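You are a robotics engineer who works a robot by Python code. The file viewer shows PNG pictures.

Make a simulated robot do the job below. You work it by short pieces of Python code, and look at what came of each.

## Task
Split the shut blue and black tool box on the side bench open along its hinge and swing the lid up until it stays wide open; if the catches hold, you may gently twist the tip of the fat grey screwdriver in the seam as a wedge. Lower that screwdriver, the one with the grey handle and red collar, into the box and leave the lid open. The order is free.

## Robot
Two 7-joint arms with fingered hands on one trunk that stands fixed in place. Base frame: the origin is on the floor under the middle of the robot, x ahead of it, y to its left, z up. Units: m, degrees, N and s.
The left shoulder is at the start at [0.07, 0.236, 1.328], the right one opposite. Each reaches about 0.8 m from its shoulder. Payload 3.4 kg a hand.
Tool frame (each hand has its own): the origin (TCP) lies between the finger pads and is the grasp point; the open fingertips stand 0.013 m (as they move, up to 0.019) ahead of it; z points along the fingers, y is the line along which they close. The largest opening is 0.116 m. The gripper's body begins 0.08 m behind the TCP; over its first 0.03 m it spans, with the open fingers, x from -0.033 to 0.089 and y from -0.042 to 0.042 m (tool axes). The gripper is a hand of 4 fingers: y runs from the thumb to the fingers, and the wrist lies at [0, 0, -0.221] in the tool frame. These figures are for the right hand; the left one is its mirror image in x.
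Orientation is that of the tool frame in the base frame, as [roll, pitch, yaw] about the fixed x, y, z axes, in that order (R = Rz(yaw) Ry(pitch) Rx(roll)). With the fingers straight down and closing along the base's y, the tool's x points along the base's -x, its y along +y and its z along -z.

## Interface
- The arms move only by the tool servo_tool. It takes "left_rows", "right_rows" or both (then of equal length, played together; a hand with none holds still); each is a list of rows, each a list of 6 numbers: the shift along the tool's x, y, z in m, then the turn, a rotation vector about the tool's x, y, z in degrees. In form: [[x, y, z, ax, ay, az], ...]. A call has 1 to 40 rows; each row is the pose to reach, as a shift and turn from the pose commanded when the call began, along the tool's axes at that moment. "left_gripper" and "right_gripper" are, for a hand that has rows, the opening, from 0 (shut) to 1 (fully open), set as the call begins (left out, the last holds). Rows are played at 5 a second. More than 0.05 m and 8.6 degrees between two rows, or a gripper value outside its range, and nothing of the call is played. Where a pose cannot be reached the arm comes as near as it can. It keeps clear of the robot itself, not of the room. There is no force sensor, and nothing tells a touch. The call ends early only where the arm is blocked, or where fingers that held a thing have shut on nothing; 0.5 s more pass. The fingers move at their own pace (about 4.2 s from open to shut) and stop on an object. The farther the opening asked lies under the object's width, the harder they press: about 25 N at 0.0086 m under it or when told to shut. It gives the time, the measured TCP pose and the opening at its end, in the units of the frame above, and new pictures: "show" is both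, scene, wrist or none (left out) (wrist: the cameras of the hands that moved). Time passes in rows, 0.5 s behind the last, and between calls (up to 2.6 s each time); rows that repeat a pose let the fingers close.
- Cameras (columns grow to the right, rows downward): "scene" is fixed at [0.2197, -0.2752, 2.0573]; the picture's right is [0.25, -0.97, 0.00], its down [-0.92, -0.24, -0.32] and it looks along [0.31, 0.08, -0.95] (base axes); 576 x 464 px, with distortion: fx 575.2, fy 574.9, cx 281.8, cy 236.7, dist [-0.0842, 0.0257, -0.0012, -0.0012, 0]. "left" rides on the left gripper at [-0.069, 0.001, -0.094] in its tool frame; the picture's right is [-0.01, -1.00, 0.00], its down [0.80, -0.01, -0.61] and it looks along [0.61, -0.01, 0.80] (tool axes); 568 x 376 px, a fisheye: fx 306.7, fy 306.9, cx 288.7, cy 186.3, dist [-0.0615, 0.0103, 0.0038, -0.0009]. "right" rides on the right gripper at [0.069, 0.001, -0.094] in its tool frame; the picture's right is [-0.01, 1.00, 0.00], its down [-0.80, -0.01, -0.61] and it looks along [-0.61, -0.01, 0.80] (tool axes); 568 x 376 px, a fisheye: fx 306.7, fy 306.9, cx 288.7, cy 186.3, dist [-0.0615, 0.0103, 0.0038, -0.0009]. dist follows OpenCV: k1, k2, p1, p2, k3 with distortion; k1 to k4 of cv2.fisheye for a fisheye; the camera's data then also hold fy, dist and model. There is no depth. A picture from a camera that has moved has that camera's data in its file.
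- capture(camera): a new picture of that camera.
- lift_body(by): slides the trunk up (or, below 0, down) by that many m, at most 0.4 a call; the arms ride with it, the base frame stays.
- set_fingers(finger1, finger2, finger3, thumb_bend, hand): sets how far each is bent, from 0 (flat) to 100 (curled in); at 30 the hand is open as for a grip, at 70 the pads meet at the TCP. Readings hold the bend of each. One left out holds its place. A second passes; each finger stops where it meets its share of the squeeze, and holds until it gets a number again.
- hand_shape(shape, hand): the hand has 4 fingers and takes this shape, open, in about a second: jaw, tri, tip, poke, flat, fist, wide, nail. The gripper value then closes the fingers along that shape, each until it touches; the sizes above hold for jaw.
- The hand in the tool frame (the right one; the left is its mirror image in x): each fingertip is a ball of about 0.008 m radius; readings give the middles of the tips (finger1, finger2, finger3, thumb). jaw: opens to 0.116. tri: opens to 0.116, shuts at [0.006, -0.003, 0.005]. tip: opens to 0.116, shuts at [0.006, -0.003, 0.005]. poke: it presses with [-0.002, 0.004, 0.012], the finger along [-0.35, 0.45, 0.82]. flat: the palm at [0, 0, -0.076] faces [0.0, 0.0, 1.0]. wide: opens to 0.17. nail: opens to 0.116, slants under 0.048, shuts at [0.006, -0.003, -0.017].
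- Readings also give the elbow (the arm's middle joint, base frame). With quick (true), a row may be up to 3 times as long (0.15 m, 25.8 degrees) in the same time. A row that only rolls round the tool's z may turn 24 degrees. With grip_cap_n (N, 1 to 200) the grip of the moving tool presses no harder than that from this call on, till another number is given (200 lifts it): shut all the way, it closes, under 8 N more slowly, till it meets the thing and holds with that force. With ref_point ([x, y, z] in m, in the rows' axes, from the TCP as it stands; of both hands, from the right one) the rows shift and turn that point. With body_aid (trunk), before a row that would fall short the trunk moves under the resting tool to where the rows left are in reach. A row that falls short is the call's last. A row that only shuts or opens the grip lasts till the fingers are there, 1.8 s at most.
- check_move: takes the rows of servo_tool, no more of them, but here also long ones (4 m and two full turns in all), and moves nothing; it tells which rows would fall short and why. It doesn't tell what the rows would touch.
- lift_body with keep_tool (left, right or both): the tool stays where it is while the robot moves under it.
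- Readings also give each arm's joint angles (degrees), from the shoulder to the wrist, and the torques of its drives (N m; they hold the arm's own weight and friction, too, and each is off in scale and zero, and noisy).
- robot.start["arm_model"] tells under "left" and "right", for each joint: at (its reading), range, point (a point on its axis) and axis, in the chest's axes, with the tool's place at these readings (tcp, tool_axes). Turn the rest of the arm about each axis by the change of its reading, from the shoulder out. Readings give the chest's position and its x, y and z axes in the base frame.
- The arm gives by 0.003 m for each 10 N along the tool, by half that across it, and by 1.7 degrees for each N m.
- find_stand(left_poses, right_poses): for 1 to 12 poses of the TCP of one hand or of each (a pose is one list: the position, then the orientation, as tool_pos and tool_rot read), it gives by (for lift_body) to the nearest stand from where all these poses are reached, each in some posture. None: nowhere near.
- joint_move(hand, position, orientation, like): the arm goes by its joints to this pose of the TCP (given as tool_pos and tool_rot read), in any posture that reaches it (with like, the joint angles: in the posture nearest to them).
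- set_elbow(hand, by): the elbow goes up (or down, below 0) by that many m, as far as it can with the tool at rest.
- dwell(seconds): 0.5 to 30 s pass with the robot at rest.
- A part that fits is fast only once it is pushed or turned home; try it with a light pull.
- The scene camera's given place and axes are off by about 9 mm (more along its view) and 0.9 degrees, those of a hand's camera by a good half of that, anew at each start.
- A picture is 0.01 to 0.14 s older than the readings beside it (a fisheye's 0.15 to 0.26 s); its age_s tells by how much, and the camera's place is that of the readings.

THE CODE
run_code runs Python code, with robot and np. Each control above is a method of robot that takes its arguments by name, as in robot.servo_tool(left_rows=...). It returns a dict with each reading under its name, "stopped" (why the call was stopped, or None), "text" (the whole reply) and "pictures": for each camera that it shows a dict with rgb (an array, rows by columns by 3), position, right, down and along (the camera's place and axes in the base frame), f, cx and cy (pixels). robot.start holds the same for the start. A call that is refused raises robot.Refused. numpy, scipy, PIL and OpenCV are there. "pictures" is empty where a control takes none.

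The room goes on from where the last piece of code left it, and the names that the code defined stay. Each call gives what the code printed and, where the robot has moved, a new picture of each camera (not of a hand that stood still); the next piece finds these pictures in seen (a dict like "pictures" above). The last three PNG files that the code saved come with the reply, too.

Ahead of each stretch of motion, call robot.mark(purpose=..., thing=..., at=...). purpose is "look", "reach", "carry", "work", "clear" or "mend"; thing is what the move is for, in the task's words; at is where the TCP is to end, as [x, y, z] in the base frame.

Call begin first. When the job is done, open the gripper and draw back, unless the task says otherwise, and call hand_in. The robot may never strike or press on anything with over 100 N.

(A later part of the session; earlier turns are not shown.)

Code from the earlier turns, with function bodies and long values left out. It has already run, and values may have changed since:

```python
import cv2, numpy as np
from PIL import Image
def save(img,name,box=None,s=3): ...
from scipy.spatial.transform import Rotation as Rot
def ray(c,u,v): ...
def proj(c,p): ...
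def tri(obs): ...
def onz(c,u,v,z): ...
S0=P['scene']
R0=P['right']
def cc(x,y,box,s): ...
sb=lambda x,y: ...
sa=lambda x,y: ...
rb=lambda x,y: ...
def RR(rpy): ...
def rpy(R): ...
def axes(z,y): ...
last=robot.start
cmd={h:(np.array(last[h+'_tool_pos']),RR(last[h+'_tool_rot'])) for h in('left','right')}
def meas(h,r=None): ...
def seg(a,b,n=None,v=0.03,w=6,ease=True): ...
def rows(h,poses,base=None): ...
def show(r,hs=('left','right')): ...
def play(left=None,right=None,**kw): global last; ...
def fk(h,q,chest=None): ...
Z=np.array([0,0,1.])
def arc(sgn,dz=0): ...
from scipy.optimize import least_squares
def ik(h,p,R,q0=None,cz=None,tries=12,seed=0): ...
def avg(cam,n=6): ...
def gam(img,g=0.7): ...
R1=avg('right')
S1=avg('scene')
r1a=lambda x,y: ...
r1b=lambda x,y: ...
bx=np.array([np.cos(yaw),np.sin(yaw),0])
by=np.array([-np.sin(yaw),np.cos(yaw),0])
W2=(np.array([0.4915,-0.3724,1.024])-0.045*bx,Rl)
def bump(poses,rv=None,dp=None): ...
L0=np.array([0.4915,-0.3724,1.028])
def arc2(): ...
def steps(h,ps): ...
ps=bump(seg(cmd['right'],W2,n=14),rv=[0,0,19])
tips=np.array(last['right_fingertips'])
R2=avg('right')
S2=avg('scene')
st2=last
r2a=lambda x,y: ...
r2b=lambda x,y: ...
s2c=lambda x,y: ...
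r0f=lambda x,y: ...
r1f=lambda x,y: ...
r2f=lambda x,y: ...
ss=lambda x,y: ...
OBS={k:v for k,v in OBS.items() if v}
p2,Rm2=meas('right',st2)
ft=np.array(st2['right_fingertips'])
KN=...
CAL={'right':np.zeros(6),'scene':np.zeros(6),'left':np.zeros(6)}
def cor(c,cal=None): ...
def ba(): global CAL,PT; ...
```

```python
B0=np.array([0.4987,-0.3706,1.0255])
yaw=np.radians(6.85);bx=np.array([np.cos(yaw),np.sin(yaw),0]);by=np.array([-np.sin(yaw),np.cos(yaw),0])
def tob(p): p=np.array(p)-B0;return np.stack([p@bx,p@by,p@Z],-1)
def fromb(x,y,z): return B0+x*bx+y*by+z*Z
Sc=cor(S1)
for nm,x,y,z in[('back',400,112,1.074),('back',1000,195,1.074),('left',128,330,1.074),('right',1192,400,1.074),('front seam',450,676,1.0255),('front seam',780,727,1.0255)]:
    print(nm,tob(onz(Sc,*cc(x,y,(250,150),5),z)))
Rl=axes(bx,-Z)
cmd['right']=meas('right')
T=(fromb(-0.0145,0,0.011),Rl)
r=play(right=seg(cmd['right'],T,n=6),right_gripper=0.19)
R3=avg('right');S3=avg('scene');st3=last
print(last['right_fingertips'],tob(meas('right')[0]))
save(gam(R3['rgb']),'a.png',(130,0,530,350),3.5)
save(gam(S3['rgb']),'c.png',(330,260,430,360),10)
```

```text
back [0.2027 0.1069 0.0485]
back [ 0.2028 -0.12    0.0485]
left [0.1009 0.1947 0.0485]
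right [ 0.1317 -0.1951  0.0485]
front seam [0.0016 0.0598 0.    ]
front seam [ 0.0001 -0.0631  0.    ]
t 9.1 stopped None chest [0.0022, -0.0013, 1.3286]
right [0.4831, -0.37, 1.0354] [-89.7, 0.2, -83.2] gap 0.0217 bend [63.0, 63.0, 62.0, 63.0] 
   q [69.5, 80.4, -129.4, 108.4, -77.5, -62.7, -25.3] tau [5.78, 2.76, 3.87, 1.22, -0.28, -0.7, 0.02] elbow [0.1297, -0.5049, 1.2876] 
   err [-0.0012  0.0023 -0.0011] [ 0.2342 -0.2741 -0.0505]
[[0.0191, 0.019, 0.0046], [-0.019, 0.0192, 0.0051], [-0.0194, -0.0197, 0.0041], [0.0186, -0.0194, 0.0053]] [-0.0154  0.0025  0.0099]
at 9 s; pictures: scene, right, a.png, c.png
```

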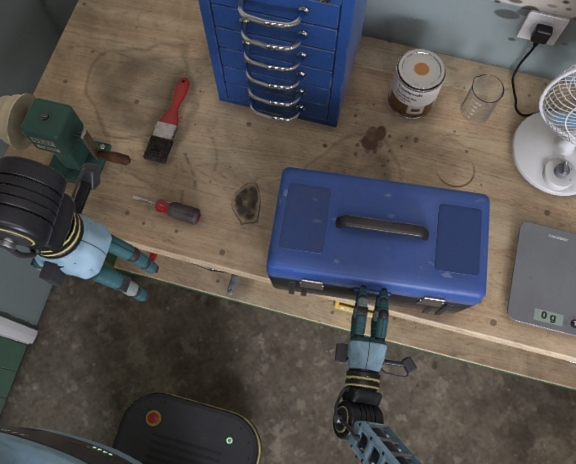

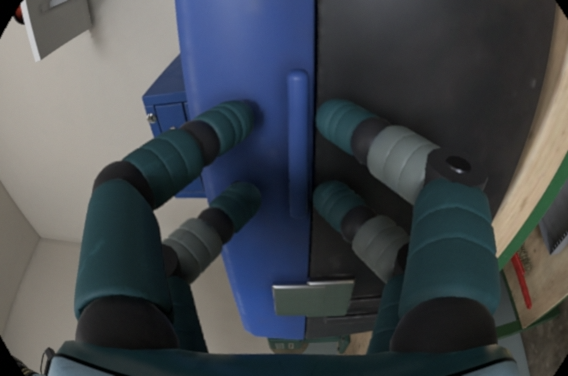

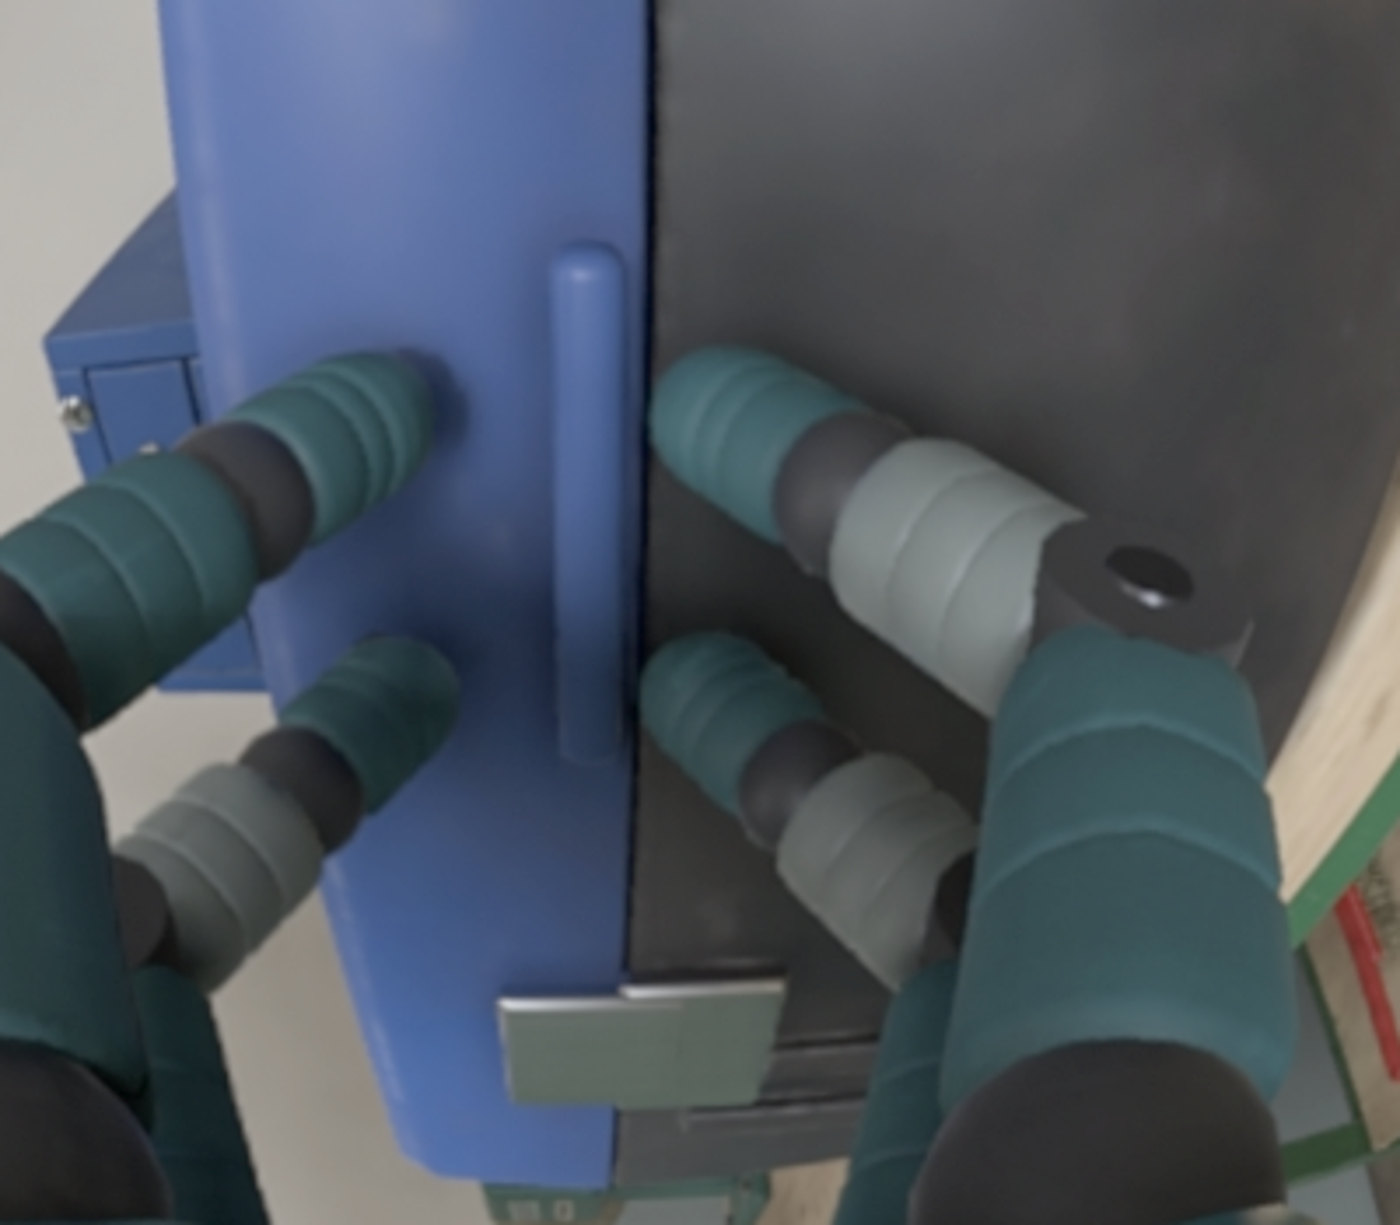

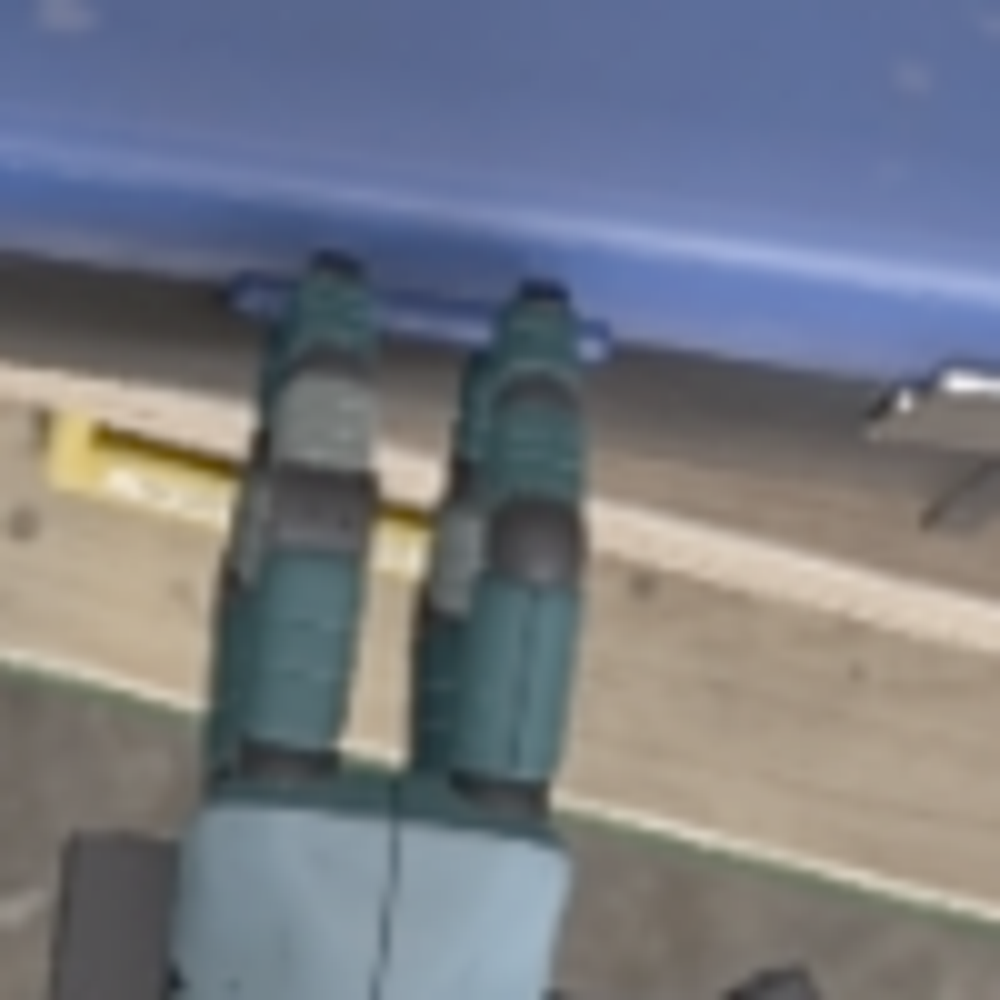

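```python
R3['cam']='right';S3['cam']='scene'
def shift(A,B,box):
    x0,y0,x1,y1=box
    a=cv2.cvtColor(A['rgb'],cv2.COLOR_RGB2GRAY).astype(np.float32);b=cv2.cvtColor(B['rgb'],cv2.COLOR_RGB2GRAY).astype(np.float32)
    m=cv2.matchTemplate(b[max(0,y0-15):y1+15,max(0,x0-15):x1+15],a[y0:y1,x0:x1],cv2.TM_CCOEFF_NORMED);_,_,_,l=cv2.minMaxLoc(m)
    W=np.array([[1,0,max(0,x0-15)+l[0]],[0,1,max(0,y0-15)+l[1]]],np.float32)
    try: cc_,W=cv2.findTransformECC(a[y0:y1,x0:x1],b,W,cv2.MOTION_TRANSLATION,(3,100,1e-5),None,1)
    except Exception as e: cc_=-1
    return round(float(W[0,2]-x0),2),round(float(W[1,2]-y0),2),round(cc_,2)
BOXES={'handle':(330,208,435,245),'catchL':(296,275,328,293),'catchR':(415,293,450,312),'ribsL':(284,288,312,299),'backL':(275,162,305,190),'can':(390,45,450,120)}
def boxshift(A,B):
    print({k:shift(A,B,b) for k,b in BOXES.items()})
boxshift(S2,S3)
r3=lambda x,y:(R3,*cc(x,y,(130,0),3.5))
OBS['cL topR'].append(r3(502,1003));OBS['cL topL'].append(r3(512,1102));OBS['cL botR'].append(r3(784,985));OBS['pinL R'].append(r3(624,992));OBS['lipR'].append(r3(578,268));OBS['lock'].append(r3(75,413))
ba()
def overlay(c,pts,name,box=None,s=4,g=0.7,lines=[]):
    box=box or (0,0,c['rgb'].shape[1],c['rgb'].shape[0])
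    im=np.array(Image.fromarray(gam(c['rgb'],g)).crop(box).resize((int((box[2]-box[0])*s),int((box[3]-box[1])*s)),Image.BICUBIC))
    f=lambda P_:((proj(cor(c),P_)-box[:2]+0.5)*s-0.5)
    if len(pts):
        for u,v in f(np.array(pts)): cv2.circle(im,(int(round(u)),int(round(v))),3,(255,255,0),-1)
    for a,b in lines:
        cv2.polylines(im,[f(np.linspace(a,b,40)).round().astype(np.int32)],False,(255,60,60),1,cv2.LINE_AA)
    Image.fromarray(im).save(name)
print(tob(PT['lipR']),tob(PT['spotF3']))
```

```text
{'handle': (0.01, 0.0, 1.0), 'catchL': (0.02, 0.01, 1.0), 'catchR': (0.01, -0.0, 1.0), 'ribsL': (-0.03, -0.03, 1.0), 'backL': (-0.03, -0.0, 1.0), 'can': (-0.0, -0.0, 1.0)}
right [0.0296 0.0111 0.0796] [0.001  0.005  0.0023]
scene [-0.2915 -0.5696 -0.8528] [ 0.0053  0.0005 -0.001 ]
left [-0.  0. -0.] [-0. -0. -0.]
spot1 [ 0.5201 -0.2929  1.0797] [ 0.1 -0.1  0.1 -0.1]
spot2 [ 0.5844 -0.2406  1.0813] [ 0.2 -0.1  0.3 -0.2]
spot3 [ 0.6237 -0.2277  1.0833] [ 0.1 -0.1  0.2 -0.1]
spot4 [ 0.667  -0.3551  1.0814] [ 0.2 -0.   0.3 -0.1]
spot5 [ 0.5456 -0.4874  1.0825] [-0.2 -0.1 -0.3 -0. ]
spot6 [ 0.548  -0.441   1.0801] [ 0.   0.   0.1 -0. ]
spotF [ 0.5128 -0.4873  1.0561] [-0.4 -0.5 -0.3 -0.  -0.7 -0.6]
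spotF2 [ 0.5058 -0.4302  1.0468] [-0.2  0.   0.1  0. ]
spotF3 [ 0.4976 -0.369   1.0424] [-0.4  0.1  0.1  0.3]
spotB [ 0.49   -0.2958  1.0097] [-1.8  0.5  0.4  0.9]
cR topR [ 0.5096 -0.5002  1.0464] [0.2 0.  0.  0.3 0.2 0.3]
cR topL [ 0.5048 -0.4629  1.0465] [-0.3 -0.   0.1 -0.5 -0.3 -0.4]
pinR L [ 0.5053 -0.4616  1.0242] [ 0.4  0.1  0.  -0.2  0.9  0.1]
pinR R [ 0.5098 -0.5025  1.0247] [-0.1 -0.   0.1  0. ]
cR botL [ 0.5049 -0.46    0.9968] [-0.6 -0.1  0.4 -0.5 -0.5 -0.5]
cL topR [ 0.483  -0.2785  1.0466] [-0.7  0.4  0.2 -0.6 -0.5  0.5  0.9  0.2 -0.5 -0.4]
cL topL [ 0.4784 -0.2418  1.0468] [ 0.1 -0.4  0.2 -1.5  0.7  0.1 -0.8 -0.3]
pinL R [ 0.4837 -0.281   1.0253] [ 0.4 -0.2 -0.1 -0.3 -0.7  0.8  1.5  1.1 -0.3 -0.1]
cL botR [ 0.4835 -0.2817  0.997 ] [-0.4  0.2 -0.1  0.5  0.2 -0.1]
lipR [ 0.4977 -0.4032  1.0329] [ 0.5  0.3  0.4 -0.1 -0.9  0.7  0.4  0.1 -0.3 -0.8]
panelL fr [ 0.5269 -0.2651  1.0811] [ 0.5 -0.3  0.5 -0.5]
panelR bL [ 0.6774 -0.4521  1.0799] [ 0.5  0.1  0.8 -0.1]
panelR bR [ 0.6887 -0.5293  1.0778] [-0.1 -0.1 -0.2 -0. ]
knot [ 0.535  -0.6409  0.8902] [0.1 0.1 0.2 0.1]
knot2 [ 0.8043 -0.7169  0.898 ] [-0.1 -0.1 -0.4 -0.1]
knot3 [ 0.5292 -0.0581  0.9002] [-0.2  0.2 -0.3  0.1]
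knot4 [0.549  0.0509 0.8998] [-0.2  0.3 -0.6  0.1]
sd tip [0.5935 0.1633 0.9158] [-0.1  0.   0.9  0.1 -1.1  0.6]
sd butt [0.5852 0.0095 0.917 ] [ 0.  -0.   0.1 -0. ]
can [ 1.0028 -0.3688  1.0188] [-0.1 -0.  -0.1  0. ]
lock [ 0.8813 -0.1689  1.312 ] [-0.7  0.2  0.7  0.3 -0.2  0.2]
[ 0.3 -0.6  0.3 -1.1  0.1  0.5 -0.4  0.2  0.4  0.5 -0.   0.7]
[-0.0049 -0.0323  0.0074] [-0.0009  0.0017  0.0169]
at 9 s; pictures: none, as the robot has not moved
```

```python
robot.mark(purpose='work',thing='lid of the tool box',at=[float(x) for x in fromb(-0.011,0,0.022)])
p,R=cmd['right']
ps=[(p+bx*dx+Z*dz,R) for dx,dz in[(0.001,0.002),(0.0015,0.0045),(0.002,0.007),(0.0027,0.009),(0.0035,0.011),(0.004,0.012)]]
r=play(right=ps)
def look(*cams):
    out=[]
    for k in cams:
        c=avg(k);c['cam']=k;c['st']=last;out.append(c)
    return out
R4,S4=look('right','scene')
print(last['right_fingertips'],tob(meas('right')[0]));boxshift(S2,S4)
save(gam(R4['rgb']),'a.png',(130,0,530,350),3.5)
save(gam(S4['rgb']),'c.png',(250,150,510,350),5)
```

```text
t 10.9 stopped None chest [0.0017, -0.0021, 1.3292]
right [0.4883, -0.3702, 1.0471] [-89.9, 0.3, -83.2] gap 0.0212 bend [62.0, 62.0, 62.0, 63.0] 
   q [63.6, 82.7, -120.7, 110.3, -77.6, -59.3, -26.7] tau [7.59, 3.65, 5.45, 1.56, -0.68, -1.43, 0.03] elbow [0.1137, -0.5029, 1.289] 
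   err [ 0.      0.0017 -0.0014] [ 0.3098 -0.0636 -0.0503]
[[0.0196, 0.0204, 0.0051], [-0.0191, 0.0195, 0.0049], [-0.0194, -0.0197, 0.0041], [0.0186, -0.0194, 0.0053]] [-0.0103  0.0016  0.0216]
{'handle': (0.48, -3.5, 0.95), 'catchL': (0.47, -2.98, 0.9), 'catchR': (0.82, -3.31, 0.93), 'ribsL': (0.21, -2.03, 0.98), 'backL': (0.18, -2.47, 0.97), 'can': (0.0, 0.0, 1.0)}
at 11 s; pictures: scene, right, a.png, c.png
```

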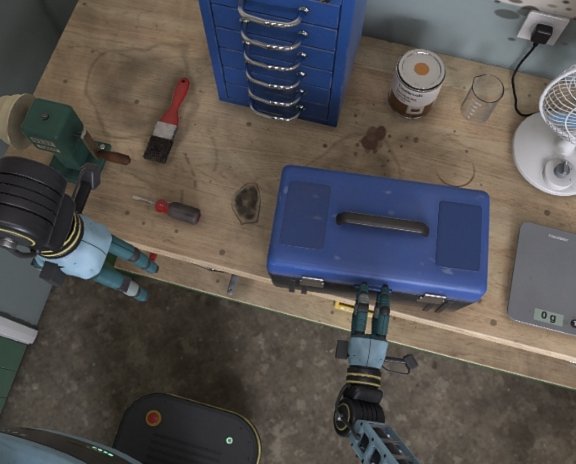

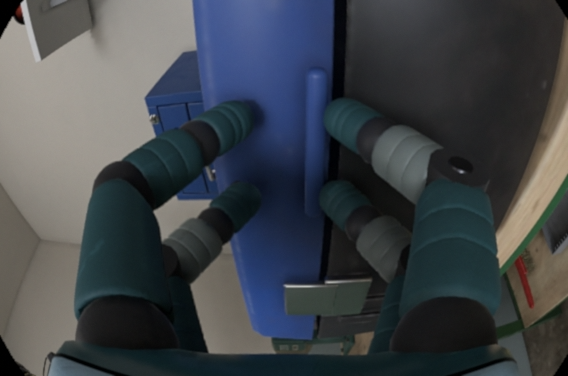

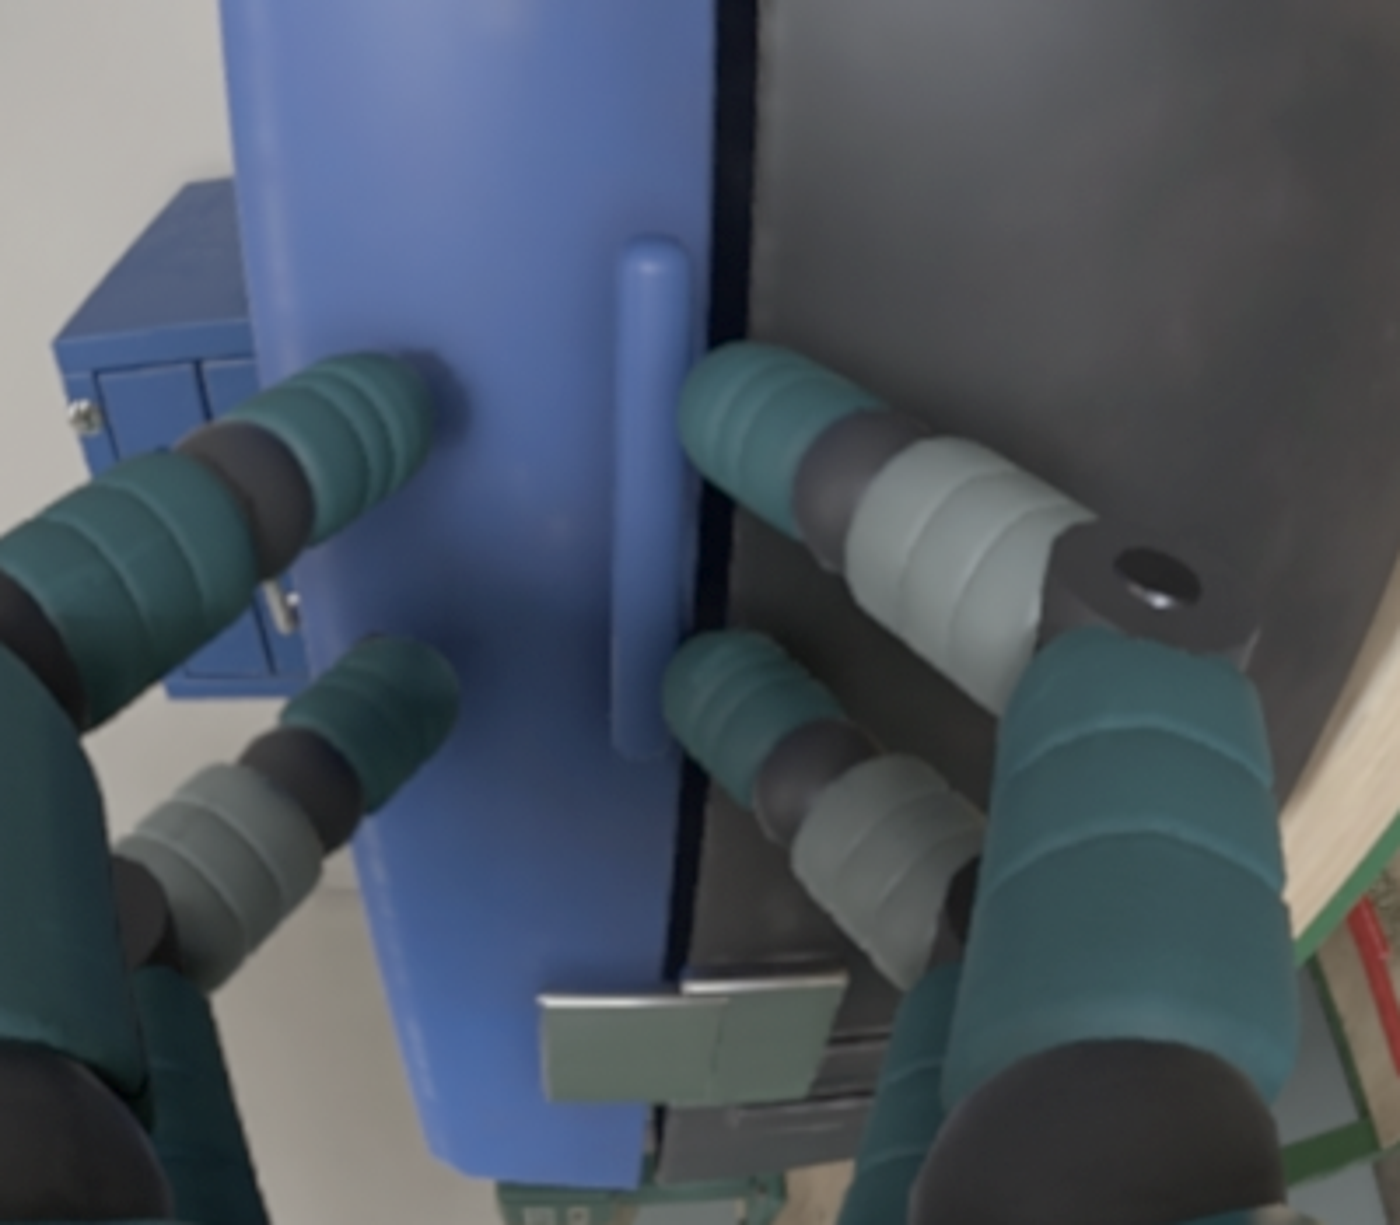

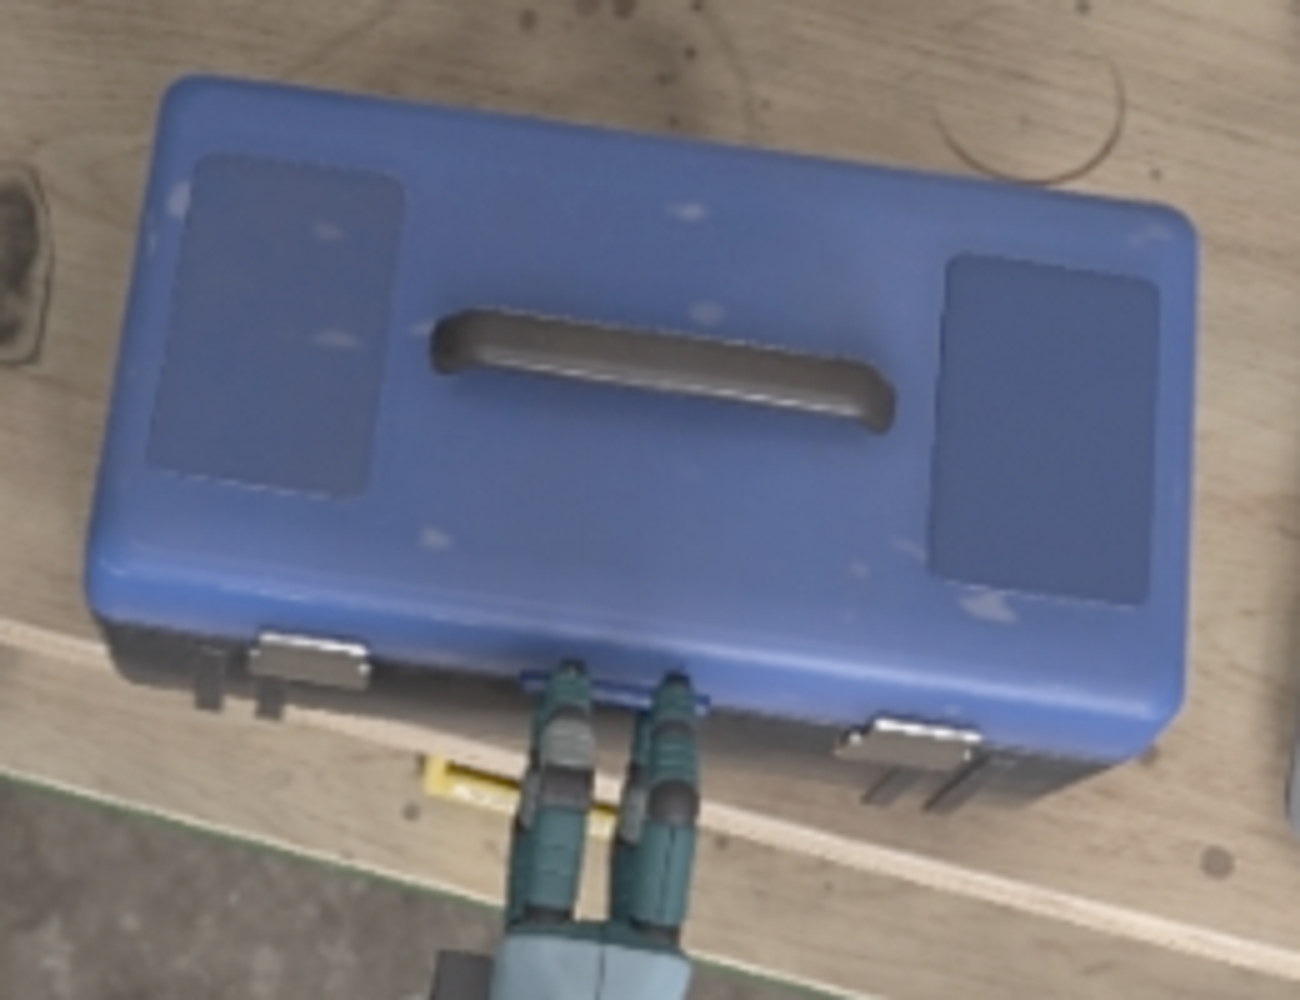

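```python
r4=lambda x,y:(R4,*cc(x,y,(130,0),3.5))
def onplane(o,p0,n):
    c,u,v=o;o_,d=ray(cor(c),u,v);return o_+d*((p0-o_)@n)/(d@n)
for k,o3,o4 in[('cL botR',r3(784,985),r4(846,978)),('pinL R',r3(624,992),r4(685,988)),('cL topR',r3(502,1003),r4(541,1001)),('lipR',r3(578,268),r4(646,261))]:
    print(k,tob(onplane(o3,PT[k],by)),tob(onplane(o4,PT[k],by)))
for o in(r3(645,200),r3(657,200)):print(tob(onplane(o,B0,bx)))
for o in(r4(711,200),r4(752,200)):print(tob(onplane(o,B0+0.004*bx,bx)))
Image.fromarray(np.hstack([gam(R3['rgb'][:,420:]),gam(R4['rgb'][:,420:])])).resize((296*3,376*3),Image.BICUBIC).save('a.png')
def force(h,a,b):
    q=b[h+'_joint angles'];p,R,pts,ax=fk(h,q)
    J=np.cross(ax,p-pts);dt=np.array(b[h+'_joint torques'])-np.array(a[h+'_joint torques'])
    w=np.array([.2,.2,.2,.3,1,1,1])
    return np.linalg.lstsq(J*w[:,None],dt*w,rcond=None)[0]
print(force('right',st3,last))
```

```text
cL botR [-0.0045  0.0901 -0.0283] [-0.0009  0.0901 -0.0289]
pinL R [-0.0043  0.0907 -0.0003] [-0.0007  0.0907 -0.0001]
cL topR [-0.0048  0.0933  0.0209] [-0.0011  0.0933  0.0249]
lipR [-0.0057 -0.0323  0.0074] [-0.0007 -0.0323  0.0111]
[-0.     -0.0383  0.0003]
[ 0.     -0.0383 -0.0009]
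[ 0.004  -0.038   0.0039]
[ 0.004  -0.0382 -0.0004]
[-0.4087 -0.0109  4.0013]
at 11 s; pictures: a.png
```

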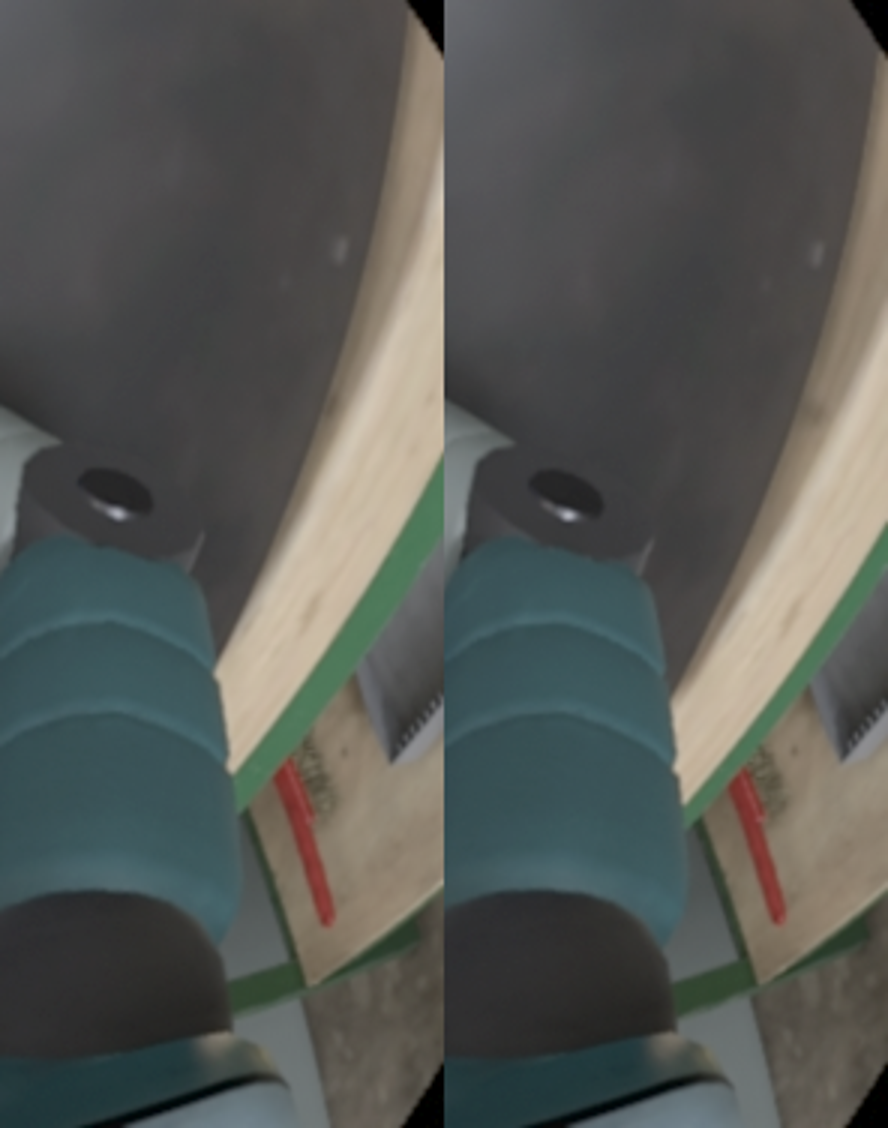

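```python
LIDP={k:tob(PT[k]) for k in PT}   # places on the shut box, box frame
B00=B0.copy();B0=B0+0.0038*bx
Hb=np.array([0.206,0.0])
def lidpt(th,u,w,y=0.0,H=None):
    H=Hb if H is None else H
    t=np.radians(th);x,z=u-H[0],w-H[1]
    return fromb(H[0]+x*np.cos(t)+z*np.sin(t),y,H[1]-x*np.sin(t)+z*np.cos(t))
def Rp(pit):
    return Rot.from_rotvec(by*np.radians(pit))*axes(bx,-Z)
off=cmd['right'][0]-meas('right')[0];print(off)
def lowpose(th,u,phi,yb=0.0223):
    R=Rp(th-phi);return (lidpt(th,u,-0.0044,0.0016)-R.apply([0,yb,0.005])+off,R)
print(lowpose(1.05,-0.0091,1.05)[0]-cmd['right'][0])
ths=[1.8,3,4.5,6.5,8.5,11,13.5,16,18.5,20.5,22]
ps=[lowpose(t,np.interp(t,[4,14],[-0.0091,-0.0072]),np.interp(t,[3,14],[1.05,4])) for t in ths]
fut=[lowpose(t,-0.0072,4) for t in(30,40,50,60,70,76)]
c=robot.check_move(right_rows=rows('right',ps+fut));print(c['text'])
r=play(right=ps)
R5,S5=look('right','scene')
print(last['right_fingertips'],tob(meas('right')[0]));boxshift(S4,S5);print(force('right',st3,last))
save(gam(R5['rgb']),'a.png',(130,0,530,350),3.5)
save(gam(S5['rgb']),'c.png',(250,130,510,330),5)
```

```text
[-0.     -0.0017  0.0014]
[-0.0001 -0.      0.0002]
every row is in reach
right fingertips at the last pose, as now bent (base frame): [[0.655, -0.37, 1.234], [0.65, -0.332, 1.233], [0.686, -0.328, 1.246], [0.691, -0.366, 1.246]]
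t 13.8 stopped None chest [0.0016, -0.0027, 1.3293]
right [0.5085, -0.3677, 1.1258] [-107.8, -0.1, -83.4] gap 0.0223 bend [62.0, 63.0, 62.0, 63.0] 
   q [70.9, 99.4, -100.5, 127.8, -28.7, -24.4, -68.7] tau [5.47, 2.05, 6.47, 0.99, -0.45, -0.48, -0.03] elbow [0.053, -0.5104, 1.3296] 
   err [-0.0025  0.0015  0.0004] [-0.0759 -0.2103 -0.2498]
[[0.0185, 0.0194, 0.0055], [-0.019, 0.0183, 0.0032], [-0.0194, -0.0197, 0.0041], [0.0186, -0.0194, 0.0053]] [0.0063 0.0017 0.1003]
{'handle': (7.26, -13.22, 0.43), 'catchL': (-0.59, 2.99, 0.52), 'catchR': (-4.3, 2.59, 0.73), 'ribsL': (0.11, -0.21, 0.99), 'backL': (1.48, -8.72, 0.86), 'can': (0.02, 0.01, 1.0)}
[ 4.6237  1.4647 -0.1281]
at 14 s; pictures: scene, right, a.png, c.png
```

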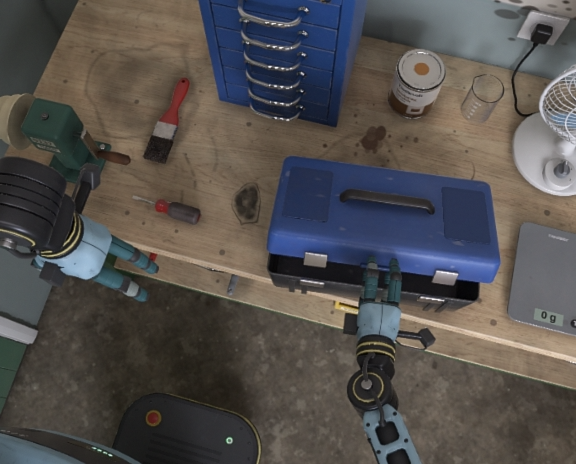

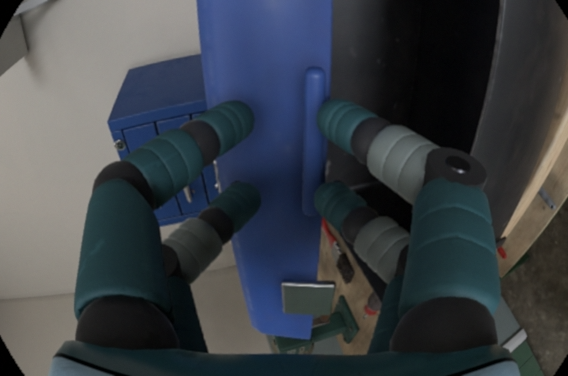

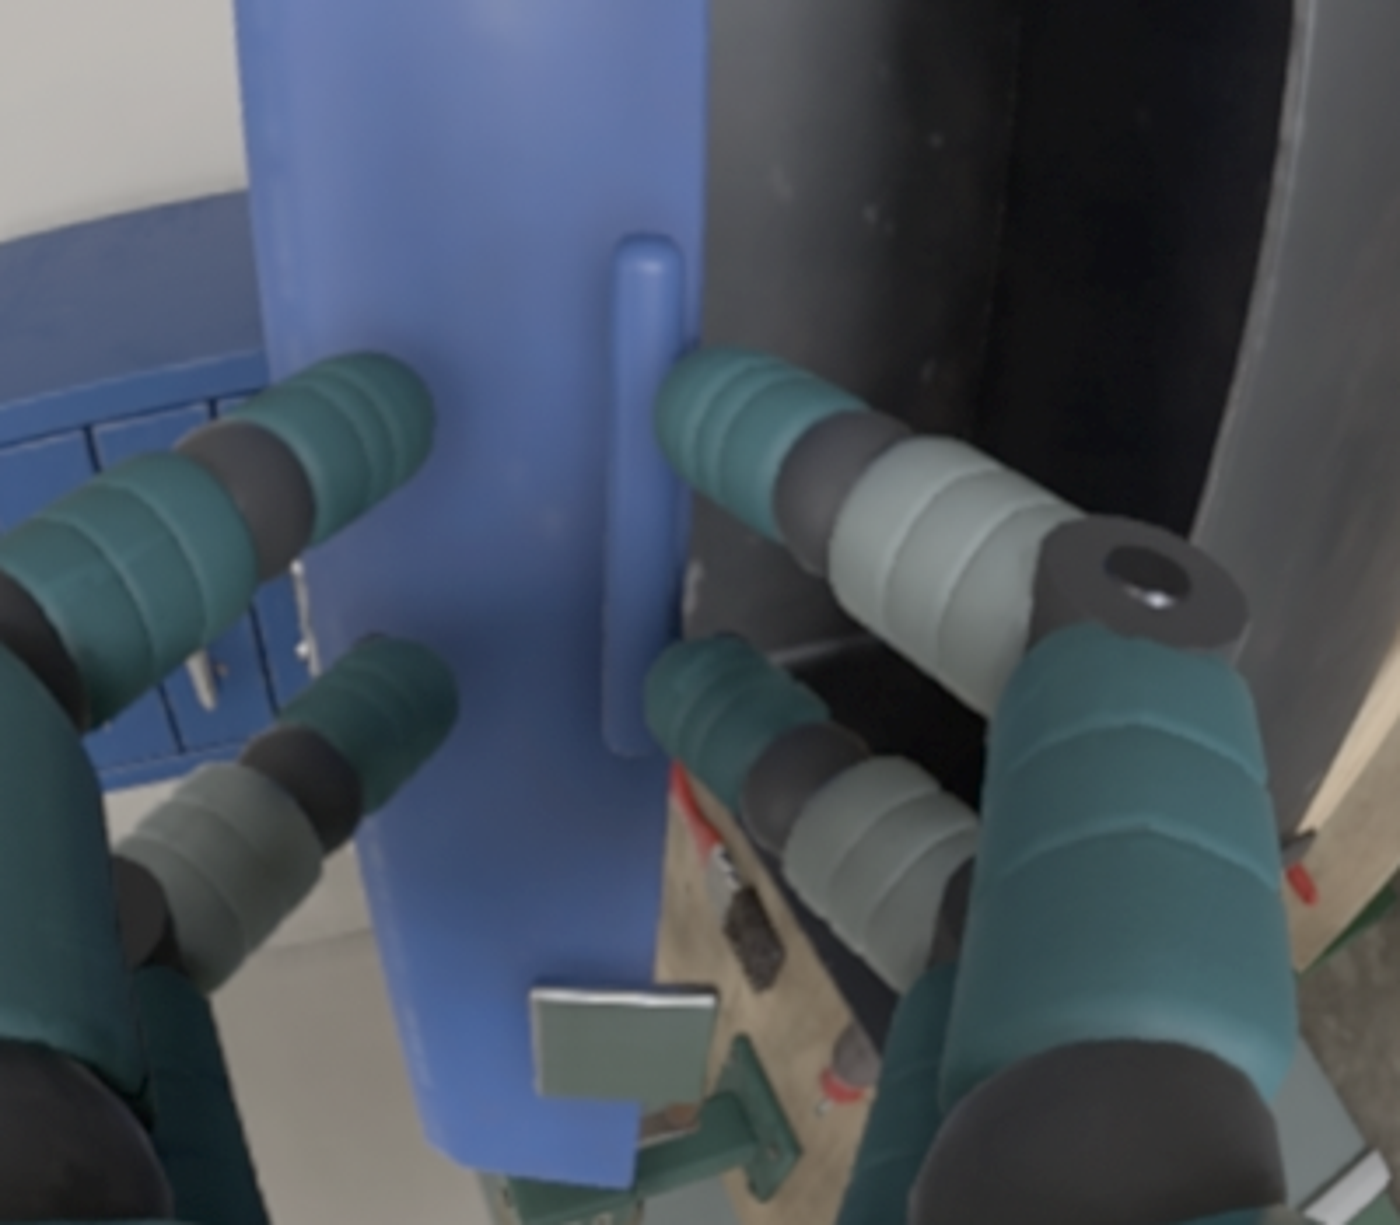

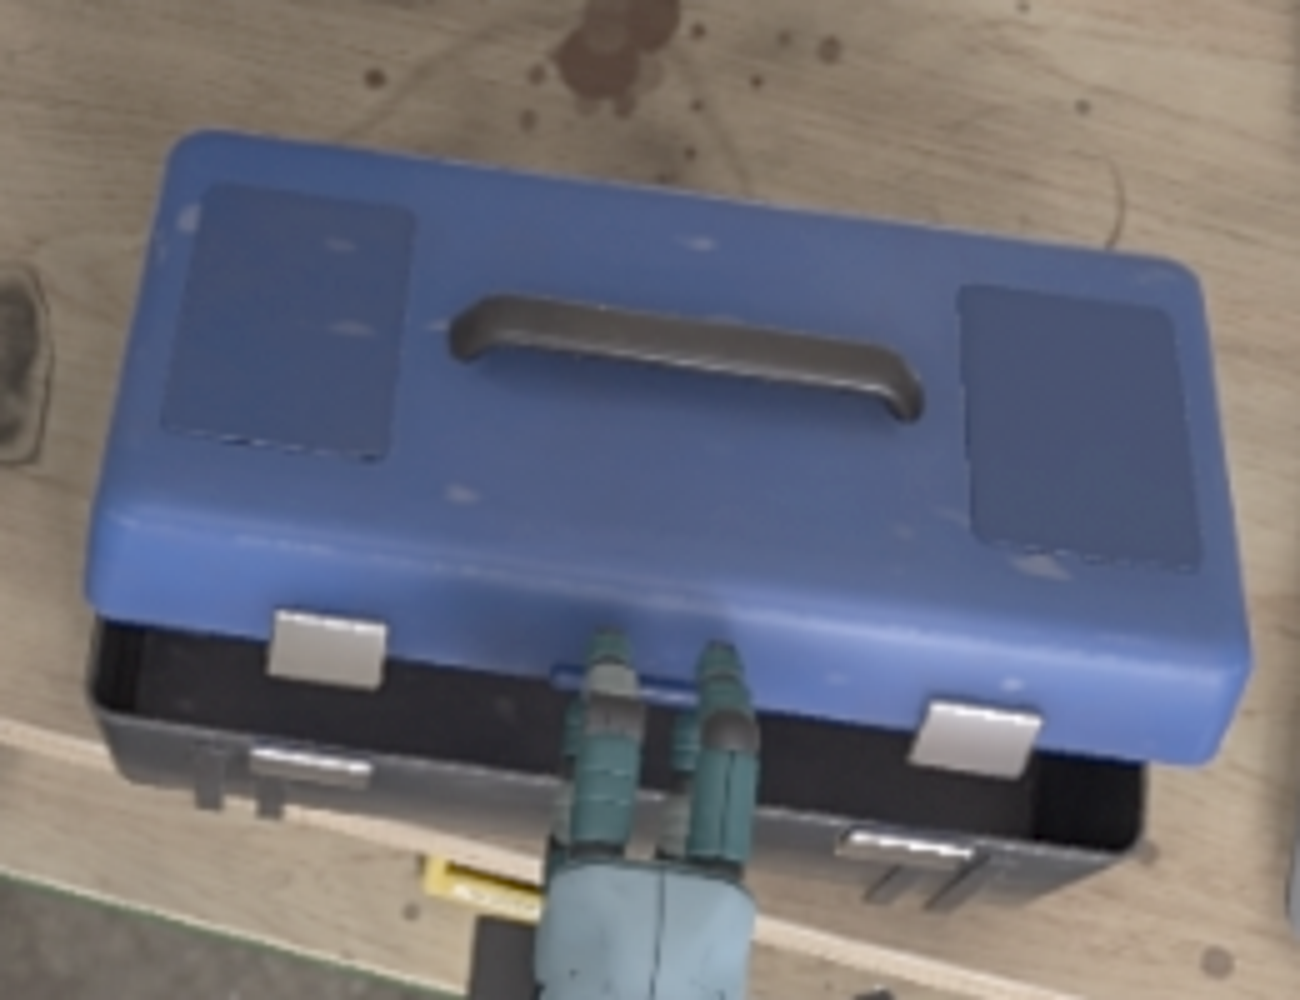

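```python
r5=lambda x,y:(R5,*cc(x,y,(130,0),3.5))
s5=lambda x,y:(S5,*cc(x,y,(250,130),5))
s4=lambda x,y:(S4,*cc(x,y,(250,150),5))
LO={4:[('cL topR',r4(541,1001)),('cL topL',r4(548,1099)),('lipR',r4(646,261)),('spotF3',r4(558,524))],
5:[('cL topR',r5(533,992)),('cL topL',r5(539,1095)),('lipR',r5(648,262)),('spotF3',r5(550,518)),('spot1',s5(461,493)),('spot2',s5(352,329)),('spot3',s5(341,245)),('spot4',s5(702,243)),('spot5',s5(1042,567)),('spotF',s5(1013,684)),('spotF2',s5(837,679)),('cL topR',s5(386,622)),('cL topL',s5(277,611)),('cR topL',s5(931,703)),('cR topR',s5(1041,716))]}
def fitlid(fixz=True):
    ks=list(LO)
    def f(x):
        res=[]
        for i,k in enumerate(ks):
            for nm,(c,u,v) in LO[k]:
                a=LIDP[nm];res+=list((proj(cor(c),lidpt(x[2+i],a[0],a[2],a[1],x[:2]))[0]-[u,v])/(0.6 if c['cam']=='scene' else 1))
        return np.r_[res,(x[0]-0.206)/0.005,x[1]/0.002]
    r=least_squares(f,np.r_[Hb,[TH.get(k,20) for k in ks]],loss='soft_l1',x_scale=[.001,.001]+[.3]*len(ks))
    print(r.x,r.fun.round(1))
    for i,k in enumerate(ks):TH[k]=r.x[2+i]
    return r.x[:2]
TH={4:1,5:22}
Hf=fitlid()
def tolid(p,th,H):
    b=tob(p);t=np.radians(th);x,z=b[0]-H[0],b[2]-H[1]
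    return np.array([H[0]+x*np.cos(t)-z*np.sin(t),b[1],H[1]+x*np.sin(t)+z*np.cos(t)])
for k,c,yb in((4,R4,0.0223),(5,R5,0.02)):
    p,R=meas('right',c['st']);print(k,tolid(p+R.apply([0.019,yb,0.005]),TH[k],Hf),tolid(p+R.apply([0.019,-0.0193,0.005]),TH[k],Hf))
Image.fromarray(np.hstack([gam(c['rgb'][55:235,280:380],0.6) for c in(R3,R4,R5)])).resize((300*5,180*5),Image.BICUBIC).save('a.png')
```

```text
[ 0.2075  0.      0.9843 22.6584] [ 0.2 -0.9 -0.7 -0.4  0.   0.2  0.2  0.7  0.2 -0.9 -0.5 -1.5 -3.  -1.5  0.8 -0.   0.3  0.3  0.1 -0.1  0.1 -0.3  0.   0.9 -0.3 -0.7  0.1  0.9  0.1
  0.4  0.3  1.8  0.6  0.3  0.4  0.8  0.4  1.5  0.3  0. ]
4 [-0.009  -0.0172 -0.0045] [-0.0098 -0.0175  0.0371]
5 [-0.0102 -0.0173 -0.0045] [-0.0136 -0.0173  0.0347]
at 14 s; pictures: a.png
```

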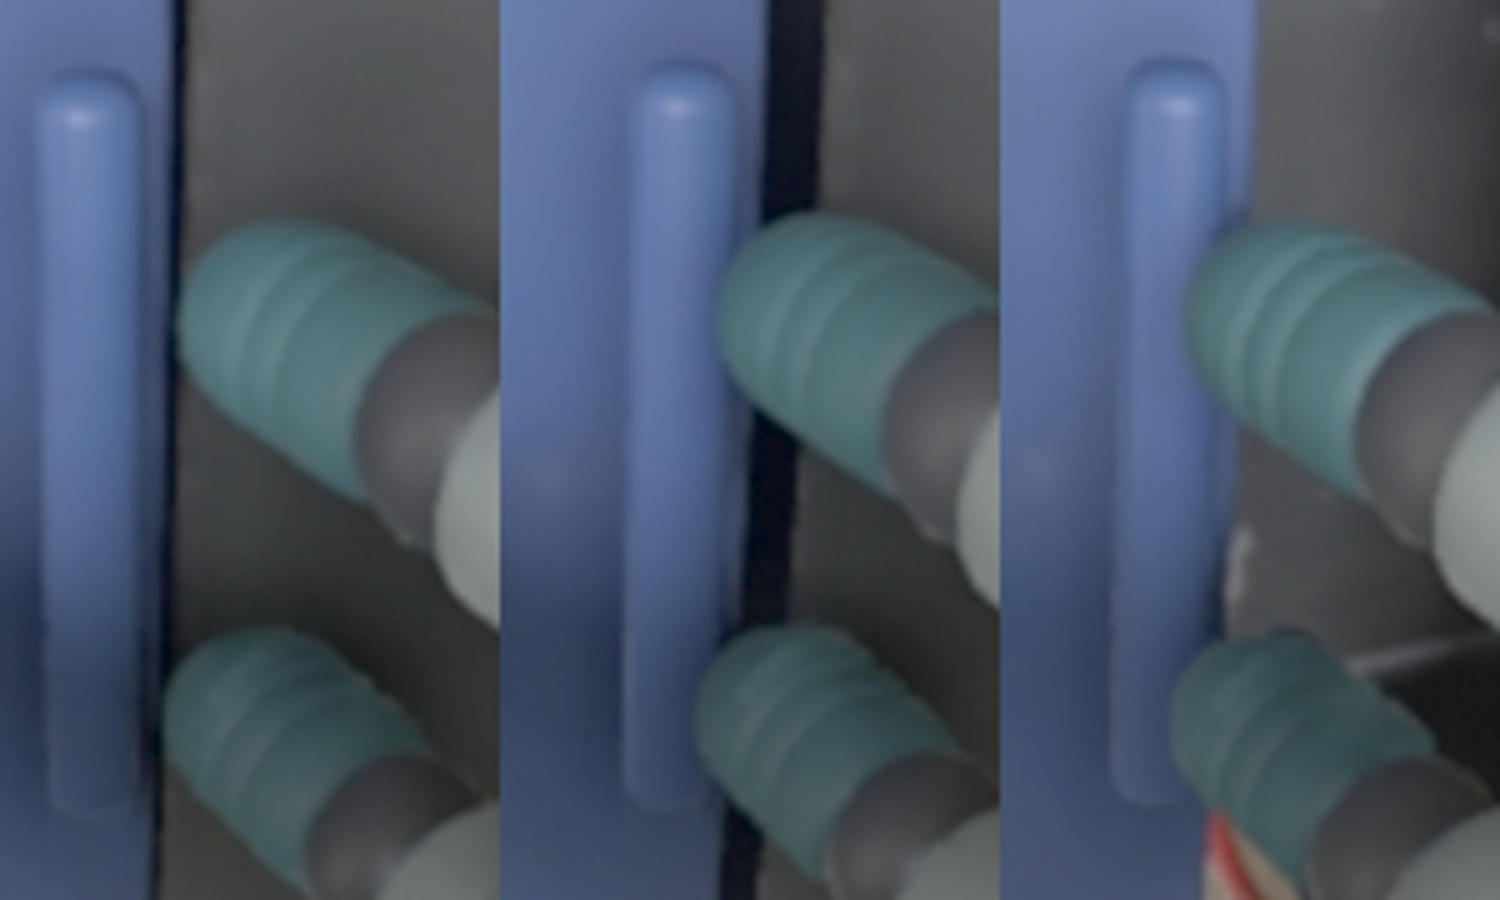

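```python
Hb=np.array([0.207,0.0])
off=cmd['right'][0]-meas('right')[0];print(off)
def lowpose(th,u,w,phi,yb=0.0197):
    R=Rp(th-phi);return (lidpt(th,u,w,0.0017)-R.apply([0,yb,0.005])+off,R)
p,R=meas('right');b=tolid(p+R.apply([0,0.0197,0.005]),22.0,Hb);print(b)
ths=[22.7,24,26,28.5,31,33.5,36,38.5,41,43.3,45]
ps=[lowpose(t,np.interp(t,[22,24,45],[b[0],-0.0083,-0.0068]),b[2],np.interp(t,[22,45],[4,20])) for t in ths]
fut=[lowpose(50,0.004,-0.007,40),lowpose(52,0.01,0,65),lowpose(70,0.01,0,65),lowpose(90,0.01,0,65),lowpose(105,0.01,0,65),lowpose(115,0.01,0,80)]
c=robot.check_move(right_rows=rows('right',ps+fut));print(c['text'])
robot.mark(purpose='work',thing='lid of the tool box',at=[float(x) for x in ps[-1][0]])
r=play(right=ps)
R6,S6=look('right','scene')
BOXES={'catchL':(298,279,326,290),'catchR':(415,295,448,308),'ribsL':(284,284,312,297),'can':(390,45,450,120)}
print(last['right_fingertips'],tob(meas('right')[0]));boxshift(S5,S6);print(force('right',st3,last))
save(gam(R6['rgb']),'a.png',(130,0,530,350),3.5)
Image.fromarray(np.hstack([gam(c['rgb'][55:235,280:380],0.6) for c in(R4,R5,R6)])).resize((300*5,180*5),Image.BICUBIC).save('b.png')
save(gam(S6['rgb']),'c.png',(250,120,520,330),5)
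```

```text
[ 0.0025 -0.0015 -0.0004]
[-0.0103  0.0017 -0.0015]
right hand would fall short: row 17 (row 17: joint 7 at its end (1 is at the shoulder); short by 0.027 m and 4.0 degrees; another posture of the arm reaches the last pose; with body_aid the robot looks for a place from which the rows are in reach)
right fingertips at the last pose, as now bent (base frame): [[0.794, -0.353, 1.205], [0.789, -0.315, 1.206], [0.811, -0.313, 1.236], [0.816, -0.35, 1.236]]
t 16.7 stopped None chest [0.0031, -0.002, 1.3285]
right [0.5617, -0.3626, 1.1949] [-114.7, 0.1, -83.1] gap 0.0216 bend [63.0, 62.0, 62.0, 63.0] 
   q [64.7, 93.0, -73.1, 122.6, 36.9, -27.7, -123.7] tau [7.28, 3.08, 6.83, 0.51, -0.38, 0.6, -0.02] elbow [0.0851, -0.5101, 1.3321] 
   err [-0.0012  0.0003 -0.0003] [ 0.1352 -0.2859  0.0497]
[[0.0185, 0.0194, 0.0055], [-0.0188, 0.0189, 0.0052], [-0.0194, -0.0197, 0.0041], [0.0186, -0.0194, 0.0053]] [0.0597 0.0004 0.1694]
{'catchL': (-0.3, -0.62, 0.96), 'catchR': (-1.27, -0.84, 0.88), 'ribsL': (0.18, -0.48, 0.99), 'can': (0.03, -0.02, 1.0)}
[4.3392 1.9855 4.1646]
at 17 s; pictures: scene, right, a.png, b.png, c.png
```

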